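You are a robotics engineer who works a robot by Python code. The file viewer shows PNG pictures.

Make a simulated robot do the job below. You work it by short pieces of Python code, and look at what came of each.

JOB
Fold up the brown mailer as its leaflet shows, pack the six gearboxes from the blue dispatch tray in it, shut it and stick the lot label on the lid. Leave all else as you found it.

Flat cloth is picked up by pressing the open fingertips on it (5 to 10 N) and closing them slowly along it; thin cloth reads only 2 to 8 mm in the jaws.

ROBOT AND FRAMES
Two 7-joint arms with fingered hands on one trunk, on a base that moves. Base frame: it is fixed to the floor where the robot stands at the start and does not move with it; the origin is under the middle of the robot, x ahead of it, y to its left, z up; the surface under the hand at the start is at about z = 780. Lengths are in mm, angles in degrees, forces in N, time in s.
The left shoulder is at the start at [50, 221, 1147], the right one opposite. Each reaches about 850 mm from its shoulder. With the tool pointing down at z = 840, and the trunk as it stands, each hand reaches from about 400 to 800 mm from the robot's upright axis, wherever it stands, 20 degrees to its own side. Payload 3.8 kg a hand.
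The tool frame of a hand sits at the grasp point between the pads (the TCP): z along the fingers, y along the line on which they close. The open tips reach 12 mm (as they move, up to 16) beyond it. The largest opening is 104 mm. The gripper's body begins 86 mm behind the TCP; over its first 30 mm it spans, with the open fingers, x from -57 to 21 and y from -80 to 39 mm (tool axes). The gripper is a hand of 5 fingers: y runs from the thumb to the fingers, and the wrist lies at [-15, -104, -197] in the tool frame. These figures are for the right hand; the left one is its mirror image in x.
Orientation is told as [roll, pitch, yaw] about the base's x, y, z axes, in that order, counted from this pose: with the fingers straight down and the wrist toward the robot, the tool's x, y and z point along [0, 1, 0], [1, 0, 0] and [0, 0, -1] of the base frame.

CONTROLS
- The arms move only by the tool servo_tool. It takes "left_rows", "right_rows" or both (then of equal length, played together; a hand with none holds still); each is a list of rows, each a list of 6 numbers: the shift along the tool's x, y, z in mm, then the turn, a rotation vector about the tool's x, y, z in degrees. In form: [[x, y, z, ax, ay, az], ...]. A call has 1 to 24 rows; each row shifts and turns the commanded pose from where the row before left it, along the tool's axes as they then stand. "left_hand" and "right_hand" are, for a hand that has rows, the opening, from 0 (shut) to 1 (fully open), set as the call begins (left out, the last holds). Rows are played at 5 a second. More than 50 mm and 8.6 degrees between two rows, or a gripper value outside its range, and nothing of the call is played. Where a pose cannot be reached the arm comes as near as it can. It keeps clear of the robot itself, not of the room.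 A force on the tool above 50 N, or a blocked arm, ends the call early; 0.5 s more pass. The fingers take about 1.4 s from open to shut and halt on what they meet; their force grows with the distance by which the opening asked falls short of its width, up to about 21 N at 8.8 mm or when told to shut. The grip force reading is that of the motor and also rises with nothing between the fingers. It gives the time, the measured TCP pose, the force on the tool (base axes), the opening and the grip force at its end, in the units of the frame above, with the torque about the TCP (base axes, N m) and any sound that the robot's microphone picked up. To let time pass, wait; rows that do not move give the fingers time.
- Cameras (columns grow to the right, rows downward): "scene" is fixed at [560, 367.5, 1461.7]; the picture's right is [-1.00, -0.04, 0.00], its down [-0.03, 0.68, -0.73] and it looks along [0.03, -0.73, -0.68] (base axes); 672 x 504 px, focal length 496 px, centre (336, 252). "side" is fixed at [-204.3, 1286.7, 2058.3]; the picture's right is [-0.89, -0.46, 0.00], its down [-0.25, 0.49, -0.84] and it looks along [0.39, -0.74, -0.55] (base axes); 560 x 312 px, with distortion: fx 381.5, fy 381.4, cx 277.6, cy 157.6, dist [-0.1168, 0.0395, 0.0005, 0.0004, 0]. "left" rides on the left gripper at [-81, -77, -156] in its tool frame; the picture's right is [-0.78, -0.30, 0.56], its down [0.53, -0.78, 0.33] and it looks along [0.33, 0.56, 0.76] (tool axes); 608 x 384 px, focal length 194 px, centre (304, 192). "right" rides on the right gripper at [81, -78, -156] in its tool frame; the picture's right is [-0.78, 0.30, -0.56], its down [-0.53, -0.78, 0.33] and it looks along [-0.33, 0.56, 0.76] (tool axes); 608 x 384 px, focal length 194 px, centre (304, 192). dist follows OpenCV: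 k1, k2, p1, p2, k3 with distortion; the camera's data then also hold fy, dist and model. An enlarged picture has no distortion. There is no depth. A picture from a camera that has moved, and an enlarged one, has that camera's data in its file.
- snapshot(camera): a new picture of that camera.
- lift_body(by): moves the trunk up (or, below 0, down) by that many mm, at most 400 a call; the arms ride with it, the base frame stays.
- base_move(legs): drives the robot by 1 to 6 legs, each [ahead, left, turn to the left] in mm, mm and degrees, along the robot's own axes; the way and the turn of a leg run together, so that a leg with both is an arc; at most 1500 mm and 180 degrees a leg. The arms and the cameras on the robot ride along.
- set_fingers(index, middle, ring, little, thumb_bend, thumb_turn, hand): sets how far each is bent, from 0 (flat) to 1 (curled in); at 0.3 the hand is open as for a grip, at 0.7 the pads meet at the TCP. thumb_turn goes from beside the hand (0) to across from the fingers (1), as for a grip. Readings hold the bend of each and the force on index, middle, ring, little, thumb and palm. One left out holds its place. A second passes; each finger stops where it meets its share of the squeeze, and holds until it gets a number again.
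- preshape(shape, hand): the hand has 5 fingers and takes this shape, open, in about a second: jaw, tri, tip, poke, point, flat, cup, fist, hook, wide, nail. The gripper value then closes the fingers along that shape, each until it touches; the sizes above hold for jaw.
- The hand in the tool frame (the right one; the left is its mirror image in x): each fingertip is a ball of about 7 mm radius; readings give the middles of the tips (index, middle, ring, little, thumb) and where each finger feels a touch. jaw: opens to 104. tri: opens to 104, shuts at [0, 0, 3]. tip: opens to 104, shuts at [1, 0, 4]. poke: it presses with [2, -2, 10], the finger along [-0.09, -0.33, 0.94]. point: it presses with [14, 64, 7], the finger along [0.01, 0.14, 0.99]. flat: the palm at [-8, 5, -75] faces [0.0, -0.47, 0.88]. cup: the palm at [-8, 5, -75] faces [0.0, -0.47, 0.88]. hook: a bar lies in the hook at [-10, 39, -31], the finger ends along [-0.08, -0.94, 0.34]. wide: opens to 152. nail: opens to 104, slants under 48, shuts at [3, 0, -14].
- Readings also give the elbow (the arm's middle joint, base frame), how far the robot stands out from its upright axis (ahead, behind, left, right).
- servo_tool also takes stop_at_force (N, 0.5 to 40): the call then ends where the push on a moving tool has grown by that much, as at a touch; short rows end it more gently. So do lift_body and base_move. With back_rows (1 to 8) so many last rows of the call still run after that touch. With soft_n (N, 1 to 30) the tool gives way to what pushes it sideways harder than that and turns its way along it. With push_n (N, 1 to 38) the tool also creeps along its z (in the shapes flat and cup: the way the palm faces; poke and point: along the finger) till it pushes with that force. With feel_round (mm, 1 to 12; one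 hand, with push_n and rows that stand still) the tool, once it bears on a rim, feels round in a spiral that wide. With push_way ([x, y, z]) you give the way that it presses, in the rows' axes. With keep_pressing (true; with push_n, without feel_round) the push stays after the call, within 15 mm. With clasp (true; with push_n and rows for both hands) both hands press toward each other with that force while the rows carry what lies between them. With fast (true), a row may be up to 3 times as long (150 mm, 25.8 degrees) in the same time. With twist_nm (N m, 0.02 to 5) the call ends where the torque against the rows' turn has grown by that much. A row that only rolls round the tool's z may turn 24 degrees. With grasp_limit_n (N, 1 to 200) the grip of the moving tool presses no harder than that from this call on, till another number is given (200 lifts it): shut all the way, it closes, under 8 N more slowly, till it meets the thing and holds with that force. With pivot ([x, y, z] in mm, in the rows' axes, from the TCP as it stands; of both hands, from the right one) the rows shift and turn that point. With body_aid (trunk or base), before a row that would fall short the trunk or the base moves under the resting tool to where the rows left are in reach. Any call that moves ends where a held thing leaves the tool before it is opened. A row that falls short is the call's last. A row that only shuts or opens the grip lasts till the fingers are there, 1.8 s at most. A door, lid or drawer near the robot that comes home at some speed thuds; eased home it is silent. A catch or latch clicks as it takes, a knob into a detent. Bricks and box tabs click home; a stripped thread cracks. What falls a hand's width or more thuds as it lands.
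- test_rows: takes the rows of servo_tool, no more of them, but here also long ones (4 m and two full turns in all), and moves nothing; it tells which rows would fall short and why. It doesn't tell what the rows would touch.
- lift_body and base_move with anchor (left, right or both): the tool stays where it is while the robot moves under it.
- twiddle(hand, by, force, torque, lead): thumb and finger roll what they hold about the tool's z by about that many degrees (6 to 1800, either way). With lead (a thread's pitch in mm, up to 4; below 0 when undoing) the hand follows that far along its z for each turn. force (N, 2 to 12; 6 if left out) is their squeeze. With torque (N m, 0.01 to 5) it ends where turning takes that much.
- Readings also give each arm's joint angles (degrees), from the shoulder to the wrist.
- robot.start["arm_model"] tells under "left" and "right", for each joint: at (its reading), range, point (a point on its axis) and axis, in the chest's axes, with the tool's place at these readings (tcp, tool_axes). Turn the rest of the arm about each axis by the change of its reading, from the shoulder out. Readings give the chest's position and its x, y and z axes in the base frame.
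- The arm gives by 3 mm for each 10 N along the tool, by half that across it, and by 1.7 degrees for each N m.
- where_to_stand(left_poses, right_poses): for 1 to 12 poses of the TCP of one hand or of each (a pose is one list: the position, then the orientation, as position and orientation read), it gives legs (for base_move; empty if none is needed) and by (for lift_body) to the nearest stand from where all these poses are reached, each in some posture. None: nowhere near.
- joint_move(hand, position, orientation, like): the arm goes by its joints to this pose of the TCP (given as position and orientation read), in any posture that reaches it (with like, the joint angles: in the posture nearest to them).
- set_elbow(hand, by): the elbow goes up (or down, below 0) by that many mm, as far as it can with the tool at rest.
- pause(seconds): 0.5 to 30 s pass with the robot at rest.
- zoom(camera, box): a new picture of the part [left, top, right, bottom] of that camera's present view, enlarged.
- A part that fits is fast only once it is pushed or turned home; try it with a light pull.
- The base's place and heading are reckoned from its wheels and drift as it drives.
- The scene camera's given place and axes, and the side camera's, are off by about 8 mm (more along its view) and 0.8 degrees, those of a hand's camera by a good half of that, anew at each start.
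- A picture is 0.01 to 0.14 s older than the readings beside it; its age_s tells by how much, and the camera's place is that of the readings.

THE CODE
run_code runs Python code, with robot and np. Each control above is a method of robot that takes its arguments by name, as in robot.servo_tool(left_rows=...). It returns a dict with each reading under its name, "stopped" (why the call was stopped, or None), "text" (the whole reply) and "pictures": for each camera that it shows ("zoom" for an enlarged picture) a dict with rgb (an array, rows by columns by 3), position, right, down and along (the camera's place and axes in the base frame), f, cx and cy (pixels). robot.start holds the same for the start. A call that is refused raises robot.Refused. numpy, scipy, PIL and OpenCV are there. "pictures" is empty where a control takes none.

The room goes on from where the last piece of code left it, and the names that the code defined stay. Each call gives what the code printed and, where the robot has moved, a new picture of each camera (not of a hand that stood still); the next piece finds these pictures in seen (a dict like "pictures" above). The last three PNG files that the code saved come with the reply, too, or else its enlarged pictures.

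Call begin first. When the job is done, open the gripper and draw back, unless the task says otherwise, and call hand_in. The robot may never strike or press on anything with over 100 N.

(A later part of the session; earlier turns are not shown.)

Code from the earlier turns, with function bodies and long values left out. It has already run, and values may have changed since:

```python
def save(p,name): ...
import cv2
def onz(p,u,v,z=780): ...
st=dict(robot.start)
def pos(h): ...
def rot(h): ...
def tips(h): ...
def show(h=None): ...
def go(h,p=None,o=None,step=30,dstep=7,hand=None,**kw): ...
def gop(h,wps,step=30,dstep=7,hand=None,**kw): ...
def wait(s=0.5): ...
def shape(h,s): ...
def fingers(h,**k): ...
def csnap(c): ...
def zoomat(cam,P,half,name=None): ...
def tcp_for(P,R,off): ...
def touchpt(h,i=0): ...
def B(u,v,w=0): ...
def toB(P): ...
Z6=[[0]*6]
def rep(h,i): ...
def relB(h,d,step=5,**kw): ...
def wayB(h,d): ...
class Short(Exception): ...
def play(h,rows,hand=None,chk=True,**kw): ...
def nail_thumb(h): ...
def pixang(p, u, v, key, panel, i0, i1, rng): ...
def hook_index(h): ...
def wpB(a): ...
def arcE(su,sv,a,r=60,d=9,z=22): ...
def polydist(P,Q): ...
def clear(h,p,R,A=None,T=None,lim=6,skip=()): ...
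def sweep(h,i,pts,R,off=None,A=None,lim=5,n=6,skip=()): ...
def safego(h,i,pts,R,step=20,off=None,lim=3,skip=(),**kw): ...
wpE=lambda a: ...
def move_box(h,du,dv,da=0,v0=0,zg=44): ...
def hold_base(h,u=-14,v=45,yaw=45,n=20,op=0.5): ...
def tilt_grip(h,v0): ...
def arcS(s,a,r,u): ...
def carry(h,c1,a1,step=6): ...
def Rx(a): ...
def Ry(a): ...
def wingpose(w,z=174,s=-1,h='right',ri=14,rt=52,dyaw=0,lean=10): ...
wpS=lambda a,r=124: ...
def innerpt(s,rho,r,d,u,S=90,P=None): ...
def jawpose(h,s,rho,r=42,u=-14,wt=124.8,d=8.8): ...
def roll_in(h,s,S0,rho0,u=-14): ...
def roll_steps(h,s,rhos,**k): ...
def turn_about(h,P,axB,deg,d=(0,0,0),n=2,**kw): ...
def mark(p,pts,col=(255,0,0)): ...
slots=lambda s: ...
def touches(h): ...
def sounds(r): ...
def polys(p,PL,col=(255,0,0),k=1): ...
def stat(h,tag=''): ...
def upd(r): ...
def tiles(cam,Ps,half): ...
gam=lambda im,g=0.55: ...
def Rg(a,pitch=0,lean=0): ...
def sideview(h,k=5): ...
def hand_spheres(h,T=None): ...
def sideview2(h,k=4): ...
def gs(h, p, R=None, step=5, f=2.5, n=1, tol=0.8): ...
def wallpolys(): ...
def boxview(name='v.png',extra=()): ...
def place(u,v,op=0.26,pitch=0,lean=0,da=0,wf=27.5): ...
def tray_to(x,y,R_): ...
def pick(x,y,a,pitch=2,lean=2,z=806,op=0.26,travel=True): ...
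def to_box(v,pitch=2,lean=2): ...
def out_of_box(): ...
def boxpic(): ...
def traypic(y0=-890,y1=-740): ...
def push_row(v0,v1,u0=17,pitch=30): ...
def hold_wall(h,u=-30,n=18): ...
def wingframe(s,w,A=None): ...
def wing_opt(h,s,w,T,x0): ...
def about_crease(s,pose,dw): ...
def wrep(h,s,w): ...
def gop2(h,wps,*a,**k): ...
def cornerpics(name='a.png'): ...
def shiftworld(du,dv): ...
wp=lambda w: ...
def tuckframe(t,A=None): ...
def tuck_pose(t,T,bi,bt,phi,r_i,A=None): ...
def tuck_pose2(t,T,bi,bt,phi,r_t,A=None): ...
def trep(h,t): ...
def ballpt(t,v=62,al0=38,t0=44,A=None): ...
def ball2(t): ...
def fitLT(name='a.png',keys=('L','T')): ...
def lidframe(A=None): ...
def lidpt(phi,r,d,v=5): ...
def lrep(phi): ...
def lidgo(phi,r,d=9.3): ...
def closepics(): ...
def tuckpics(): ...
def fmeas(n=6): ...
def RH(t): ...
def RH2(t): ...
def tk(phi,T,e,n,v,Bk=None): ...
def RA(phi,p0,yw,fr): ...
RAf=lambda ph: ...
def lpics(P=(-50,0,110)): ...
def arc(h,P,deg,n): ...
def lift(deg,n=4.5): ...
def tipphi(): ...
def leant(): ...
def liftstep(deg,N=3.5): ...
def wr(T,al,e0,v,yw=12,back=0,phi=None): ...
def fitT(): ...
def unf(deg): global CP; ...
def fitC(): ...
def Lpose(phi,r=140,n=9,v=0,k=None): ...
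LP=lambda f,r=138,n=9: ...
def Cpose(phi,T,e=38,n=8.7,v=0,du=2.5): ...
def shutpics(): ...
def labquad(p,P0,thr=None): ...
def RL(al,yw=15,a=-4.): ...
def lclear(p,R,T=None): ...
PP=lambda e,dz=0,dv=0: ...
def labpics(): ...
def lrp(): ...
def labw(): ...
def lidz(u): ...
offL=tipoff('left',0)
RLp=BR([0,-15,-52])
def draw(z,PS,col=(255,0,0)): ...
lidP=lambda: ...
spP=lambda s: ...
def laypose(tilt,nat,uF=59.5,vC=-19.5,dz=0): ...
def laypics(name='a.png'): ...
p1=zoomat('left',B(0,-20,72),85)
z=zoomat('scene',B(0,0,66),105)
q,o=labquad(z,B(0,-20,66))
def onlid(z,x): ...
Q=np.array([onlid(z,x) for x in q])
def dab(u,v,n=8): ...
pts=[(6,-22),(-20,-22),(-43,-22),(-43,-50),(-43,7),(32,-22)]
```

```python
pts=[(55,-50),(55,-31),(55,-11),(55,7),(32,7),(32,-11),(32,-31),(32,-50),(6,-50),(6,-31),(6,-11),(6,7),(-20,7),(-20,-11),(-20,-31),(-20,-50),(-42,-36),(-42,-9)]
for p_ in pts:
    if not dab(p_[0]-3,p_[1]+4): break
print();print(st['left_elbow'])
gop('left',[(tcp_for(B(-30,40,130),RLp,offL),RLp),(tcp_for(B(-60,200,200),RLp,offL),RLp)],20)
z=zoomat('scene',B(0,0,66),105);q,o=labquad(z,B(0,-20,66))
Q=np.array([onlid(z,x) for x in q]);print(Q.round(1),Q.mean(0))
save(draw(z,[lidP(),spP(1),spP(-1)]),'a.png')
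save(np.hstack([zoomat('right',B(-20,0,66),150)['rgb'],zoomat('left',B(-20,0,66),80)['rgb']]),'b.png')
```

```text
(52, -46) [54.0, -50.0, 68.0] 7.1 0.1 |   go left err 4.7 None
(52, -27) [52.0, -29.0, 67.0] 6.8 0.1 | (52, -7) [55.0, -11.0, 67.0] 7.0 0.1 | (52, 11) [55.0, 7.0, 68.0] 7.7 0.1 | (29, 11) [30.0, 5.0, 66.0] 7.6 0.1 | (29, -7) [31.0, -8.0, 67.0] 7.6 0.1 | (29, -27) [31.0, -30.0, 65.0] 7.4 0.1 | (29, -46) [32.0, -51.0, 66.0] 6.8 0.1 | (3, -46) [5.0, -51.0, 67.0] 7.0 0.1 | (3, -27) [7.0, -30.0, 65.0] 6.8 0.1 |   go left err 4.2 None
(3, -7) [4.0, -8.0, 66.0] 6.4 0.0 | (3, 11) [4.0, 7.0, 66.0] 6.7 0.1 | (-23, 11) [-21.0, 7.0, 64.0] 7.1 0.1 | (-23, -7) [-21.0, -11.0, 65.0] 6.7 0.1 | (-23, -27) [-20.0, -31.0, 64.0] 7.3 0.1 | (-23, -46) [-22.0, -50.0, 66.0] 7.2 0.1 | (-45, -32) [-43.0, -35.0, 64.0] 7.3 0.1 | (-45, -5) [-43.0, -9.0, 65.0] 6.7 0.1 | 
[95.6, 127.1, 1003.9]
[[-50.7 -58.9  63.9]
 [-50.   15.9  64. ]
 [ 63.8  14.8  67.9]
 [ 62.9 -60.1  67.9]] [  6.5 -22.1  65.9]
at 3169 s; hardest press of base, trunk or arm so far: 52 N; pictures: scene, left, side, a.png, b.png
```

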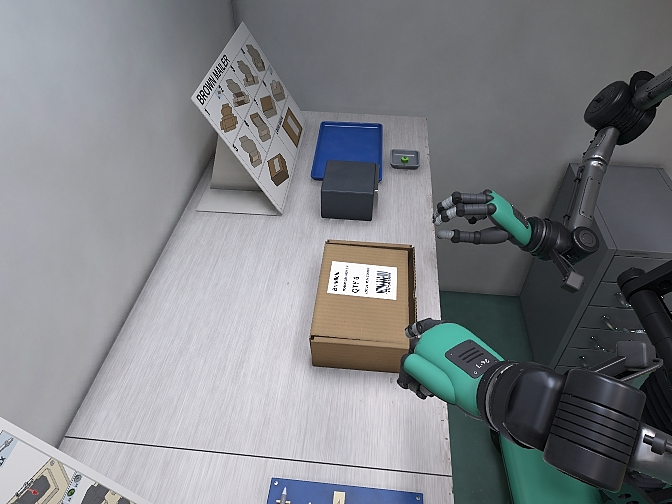

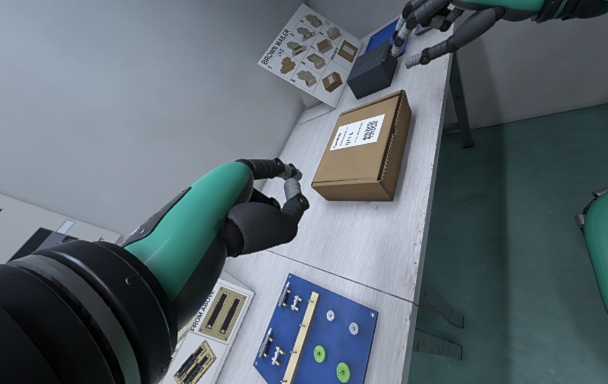

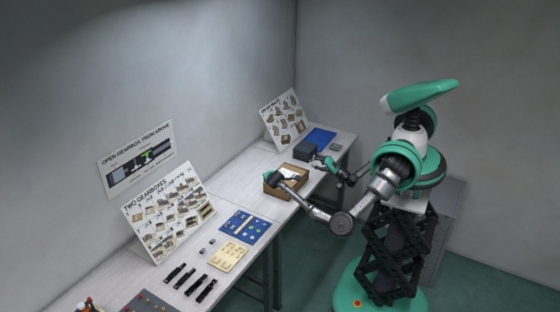

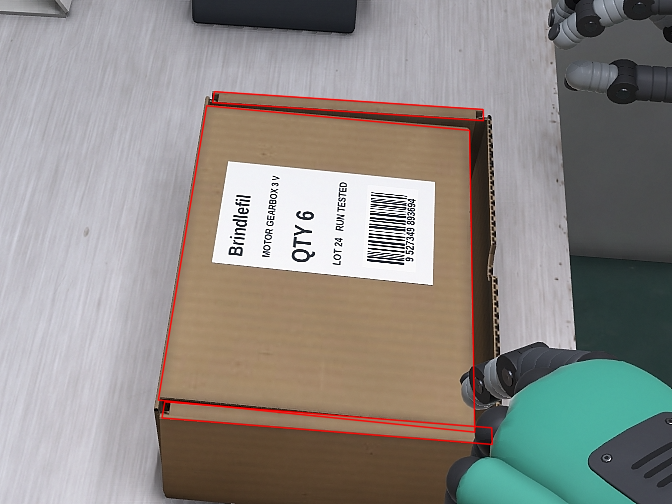

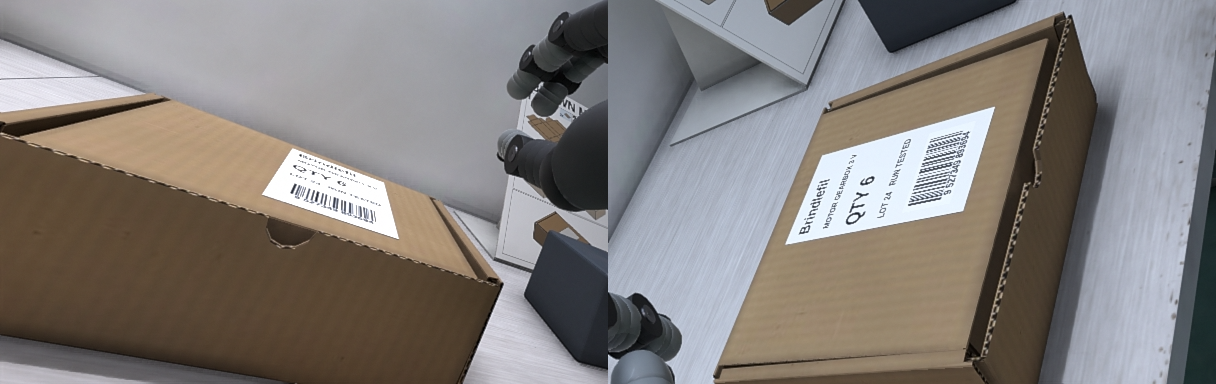

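```python
zA=zoomat('scene',B(0,0,66),84);qA,_=labquad(zA,B(0,-20,66))
gop('left',[(tcp_for(B(-10,20,130),RLp,offL),RLp),(tcp_for(B(0,-30,90),RLp,offL),RLp)],15,stop_at_force=4)
gs('left',tcp_for(B(0,-30,77),RLp,offL),RLp,step=3,f=2,n=1)
for i in range(10):
    relB('left',[0,0,-1],1,stop_at_force=3)
    if st['left_finger forces'][0]>0.7: break
rep('left',0)
for i in range(4):
    dz=np.clip((st['left_finger forces'][0]-1.2)*0.5,-0.6,0.8)
    relB('left',[0,2,dz],1,stop_at_force=4);rep('left',0)
relB('left',[0,0,15],5)
gop('left',[(tcp_for(B(-30,40,130),RLp,offL),RLp),(tcp_for(B(-100,220,210),RLp,offL),RLp)],20)
zB=zoomat('scene',B(0,0,66),84);qB,_=labquad(zB,B(0,-20,66));print(qA.tolist(),qB.tolist())
save(np.hstack([zA['rgb'],zB['rgb']]),'a.png')
```

```text
l tip [  1.5 -32.   71.8] touch [  2.1 -31.2  66.1] F [-0.2  1.3  1.8] ff [1.5, 0.0, 0.0, 0.0, 0.0, 0.0] 
l tip [  0.9 -28.3  72.5] touch [  0.8 -29.4  66.3] F [-0.  -0.8  1.6] ff [1.3, 0.0, 0.1, 0.0, 0.1, 0.0] 
l tip [  1.2 -27.1  70.1] touch [  1.1 -27.3  65.1] F [-0.1 -1.6  1.2] ff [1.3, 0.0, 0.1, 0.0, 0.1, 0.0] 
l tip [  2.8 -23.3  71.8] touch [  3.1 -23.5  66.9] F [-0.4 -0.1  0.5] ff [1.1, 0.0, 0.0, 0.1, 0.1, 0.0] 
l tip [  0.7 -21.8  70.9] touch [  1.  -22.   66.5] F [ 0.2 -0.6  1.9] ff [2.1, 0.1, 0.0, 0.0, 0.0, 0.0] 
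[[460.5, 168.5], [457.5, 295.5], [182.5, 267.5], [202.5, 142.5]] [[460.5, 168.5], [457.5, 295.5], [182.5, 267.5], [202.5, 142.5]]
at 3197 s; hardest press of base, trunk or arm so far: 52 N; pictures: scene, left, side, a.png
```

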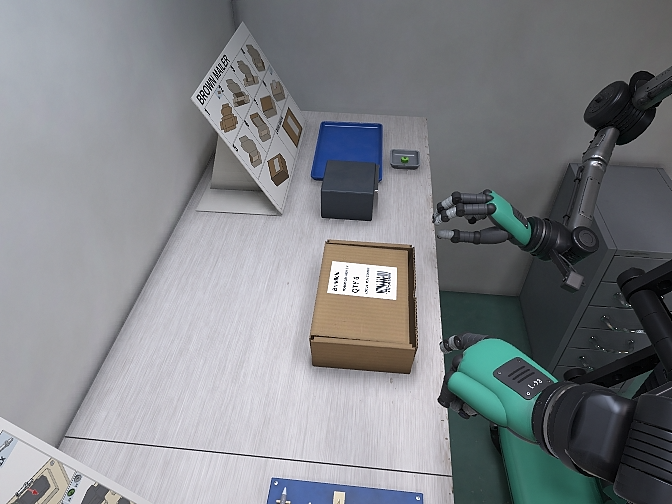

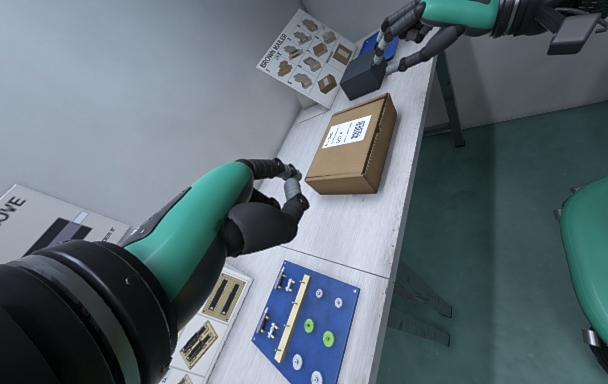

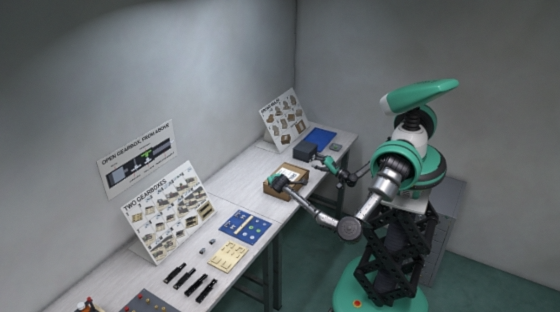

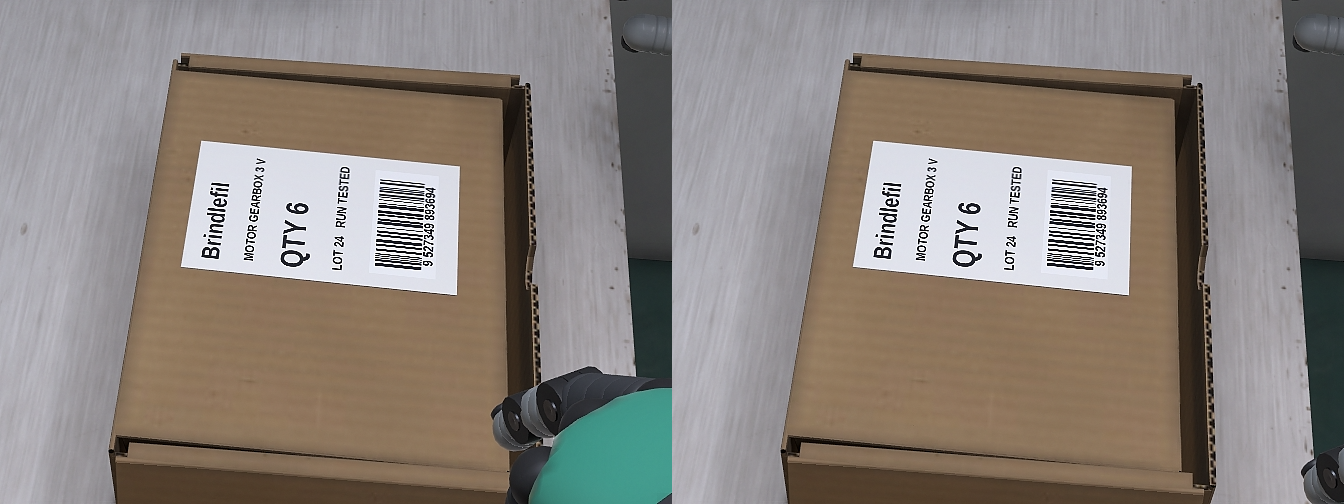

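```python
gop('right',[(pos('right')+[-35,-30,60],rot('right'))],15,stop_at_force=5);print(st['right_elbow'],leant())
gop('left',[(pos('left')+[-15,40,25],rot('left'))],15,stop_at_force=5);print(st['left_elbow'],leant())
shape('left','jaw');shape('right','jaw');play('left',Z6*3,hand=1.0);play('right',Z6*3,hand=1.0)
wait(30);wait(30)
zC=zoomat('scene',B(0,0,66),84);qC,_=labquad(zC,B(0,-20,66));print(qB.tolist(),qC.tolist());show()
save(np.hstack([robot.start['pictures']['scene']['rgb'],csnap('scene')['rgb']]),'a.png')
save(np.hstack([zC['rgb'][60:444,32:640],zoomat('left',B(0,0,50),70)['rgb']]),'b.png')
save(np.hstack([cv2.resize(robot.start['pictures']['side']['rgb'][90:312,120:400],None,fx=2.4,fy=2.4),cv2.resize(csnap('side')['rgb'][90:312,120:400],None,fx=2.4,fy=2.4)]),'c.png')
```

```text
[17.5, -603.0, 1029.3] []
[19.9, 274.0, 1093.6] []
[[460.5, 168.5], [457.5, 295.5], [182.5, 267.5], [202.5, 142.5]] [[460.5, 168.5], [457.5, 295.5], [182.5, 267.5], [202.5, 142.5]]
L p [ 407.1  106.4 1002.5] o [  0.  -15.2 -55.9] F [ 0.6 -0.1 -0.4] w 96.5 ff [0.0, 0.1, 0.0, 0.1, 0.0, 0.1] t 3266.7 
R p [ 365.9 -307.3  986. ] o [ 12.  -68.9 -14.4] F [ 0.3  0.1 -0.6] w 96.4 ff [0.0, 0.0, 0.1, 0.1, 0.0, 0.0] t 3266.7
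at 3269 s; hardest press of base, trunk or arm so far: 52 N; pictures: scene, right, left, side, a.png, b.png, c.png
```

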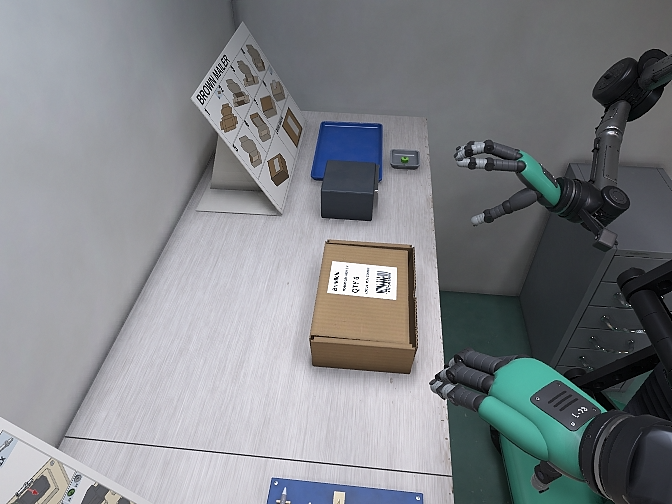

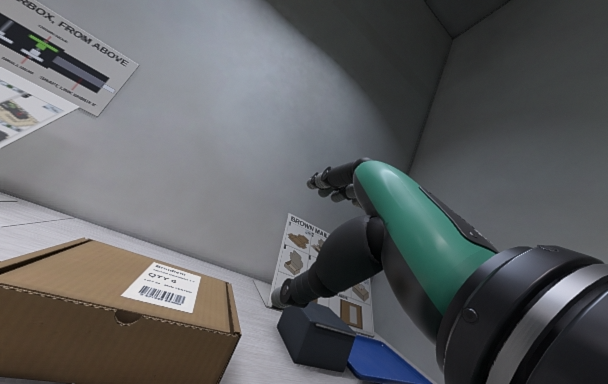

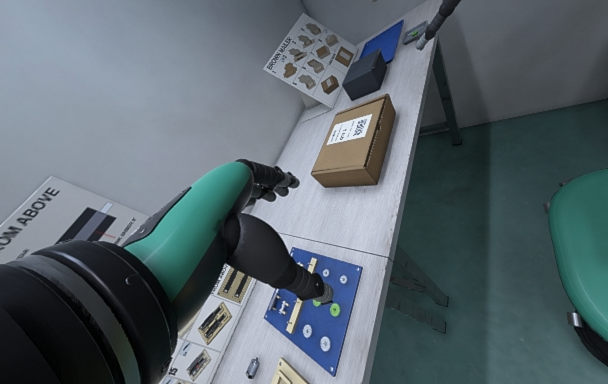

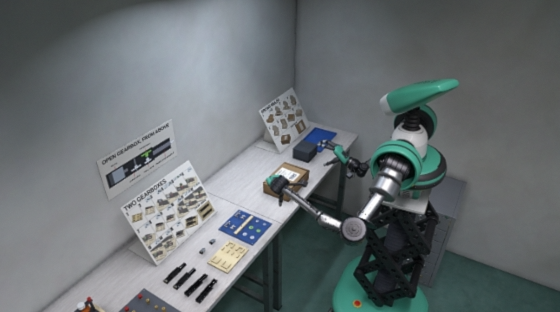

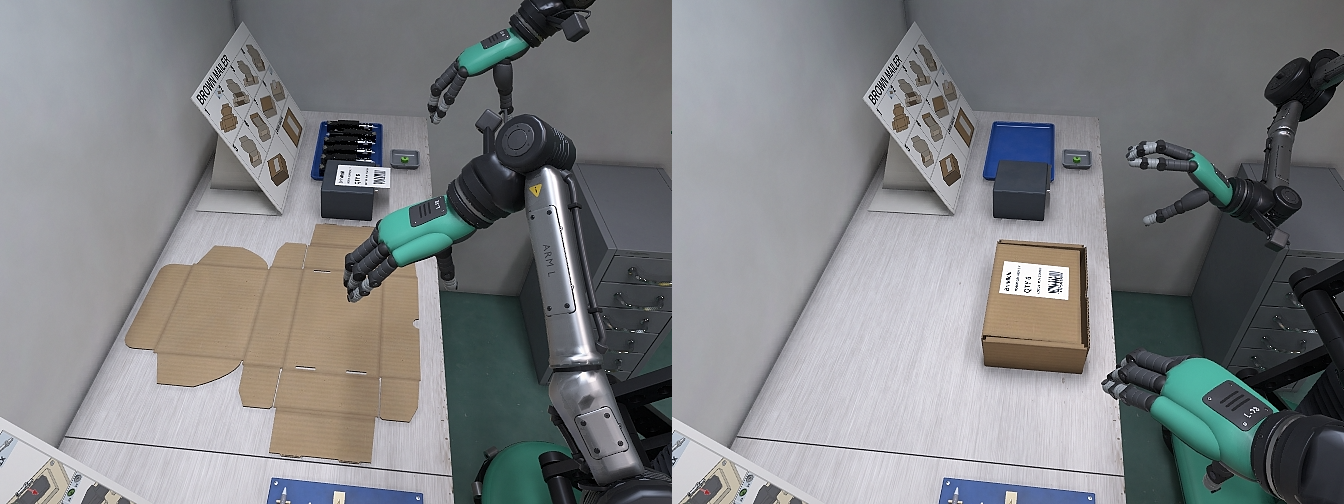

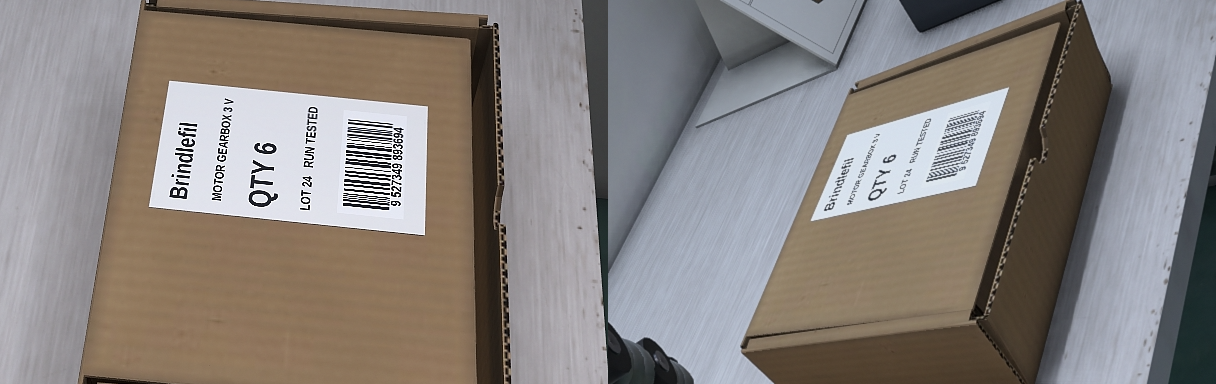

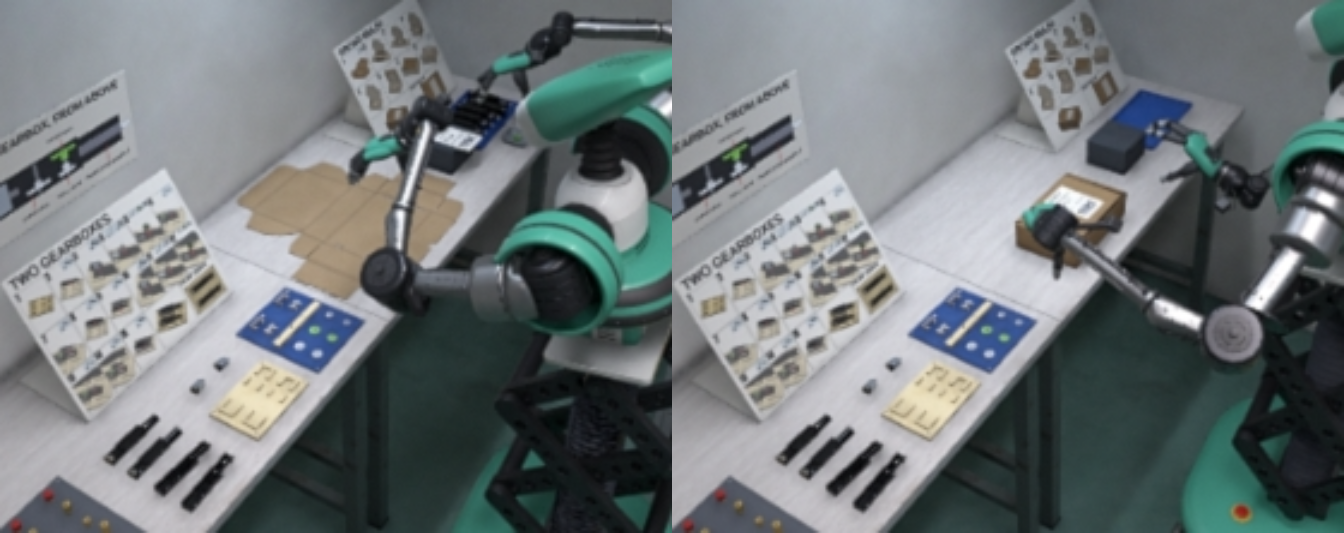

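Request:
hand_in()

```text
Handed in.
```

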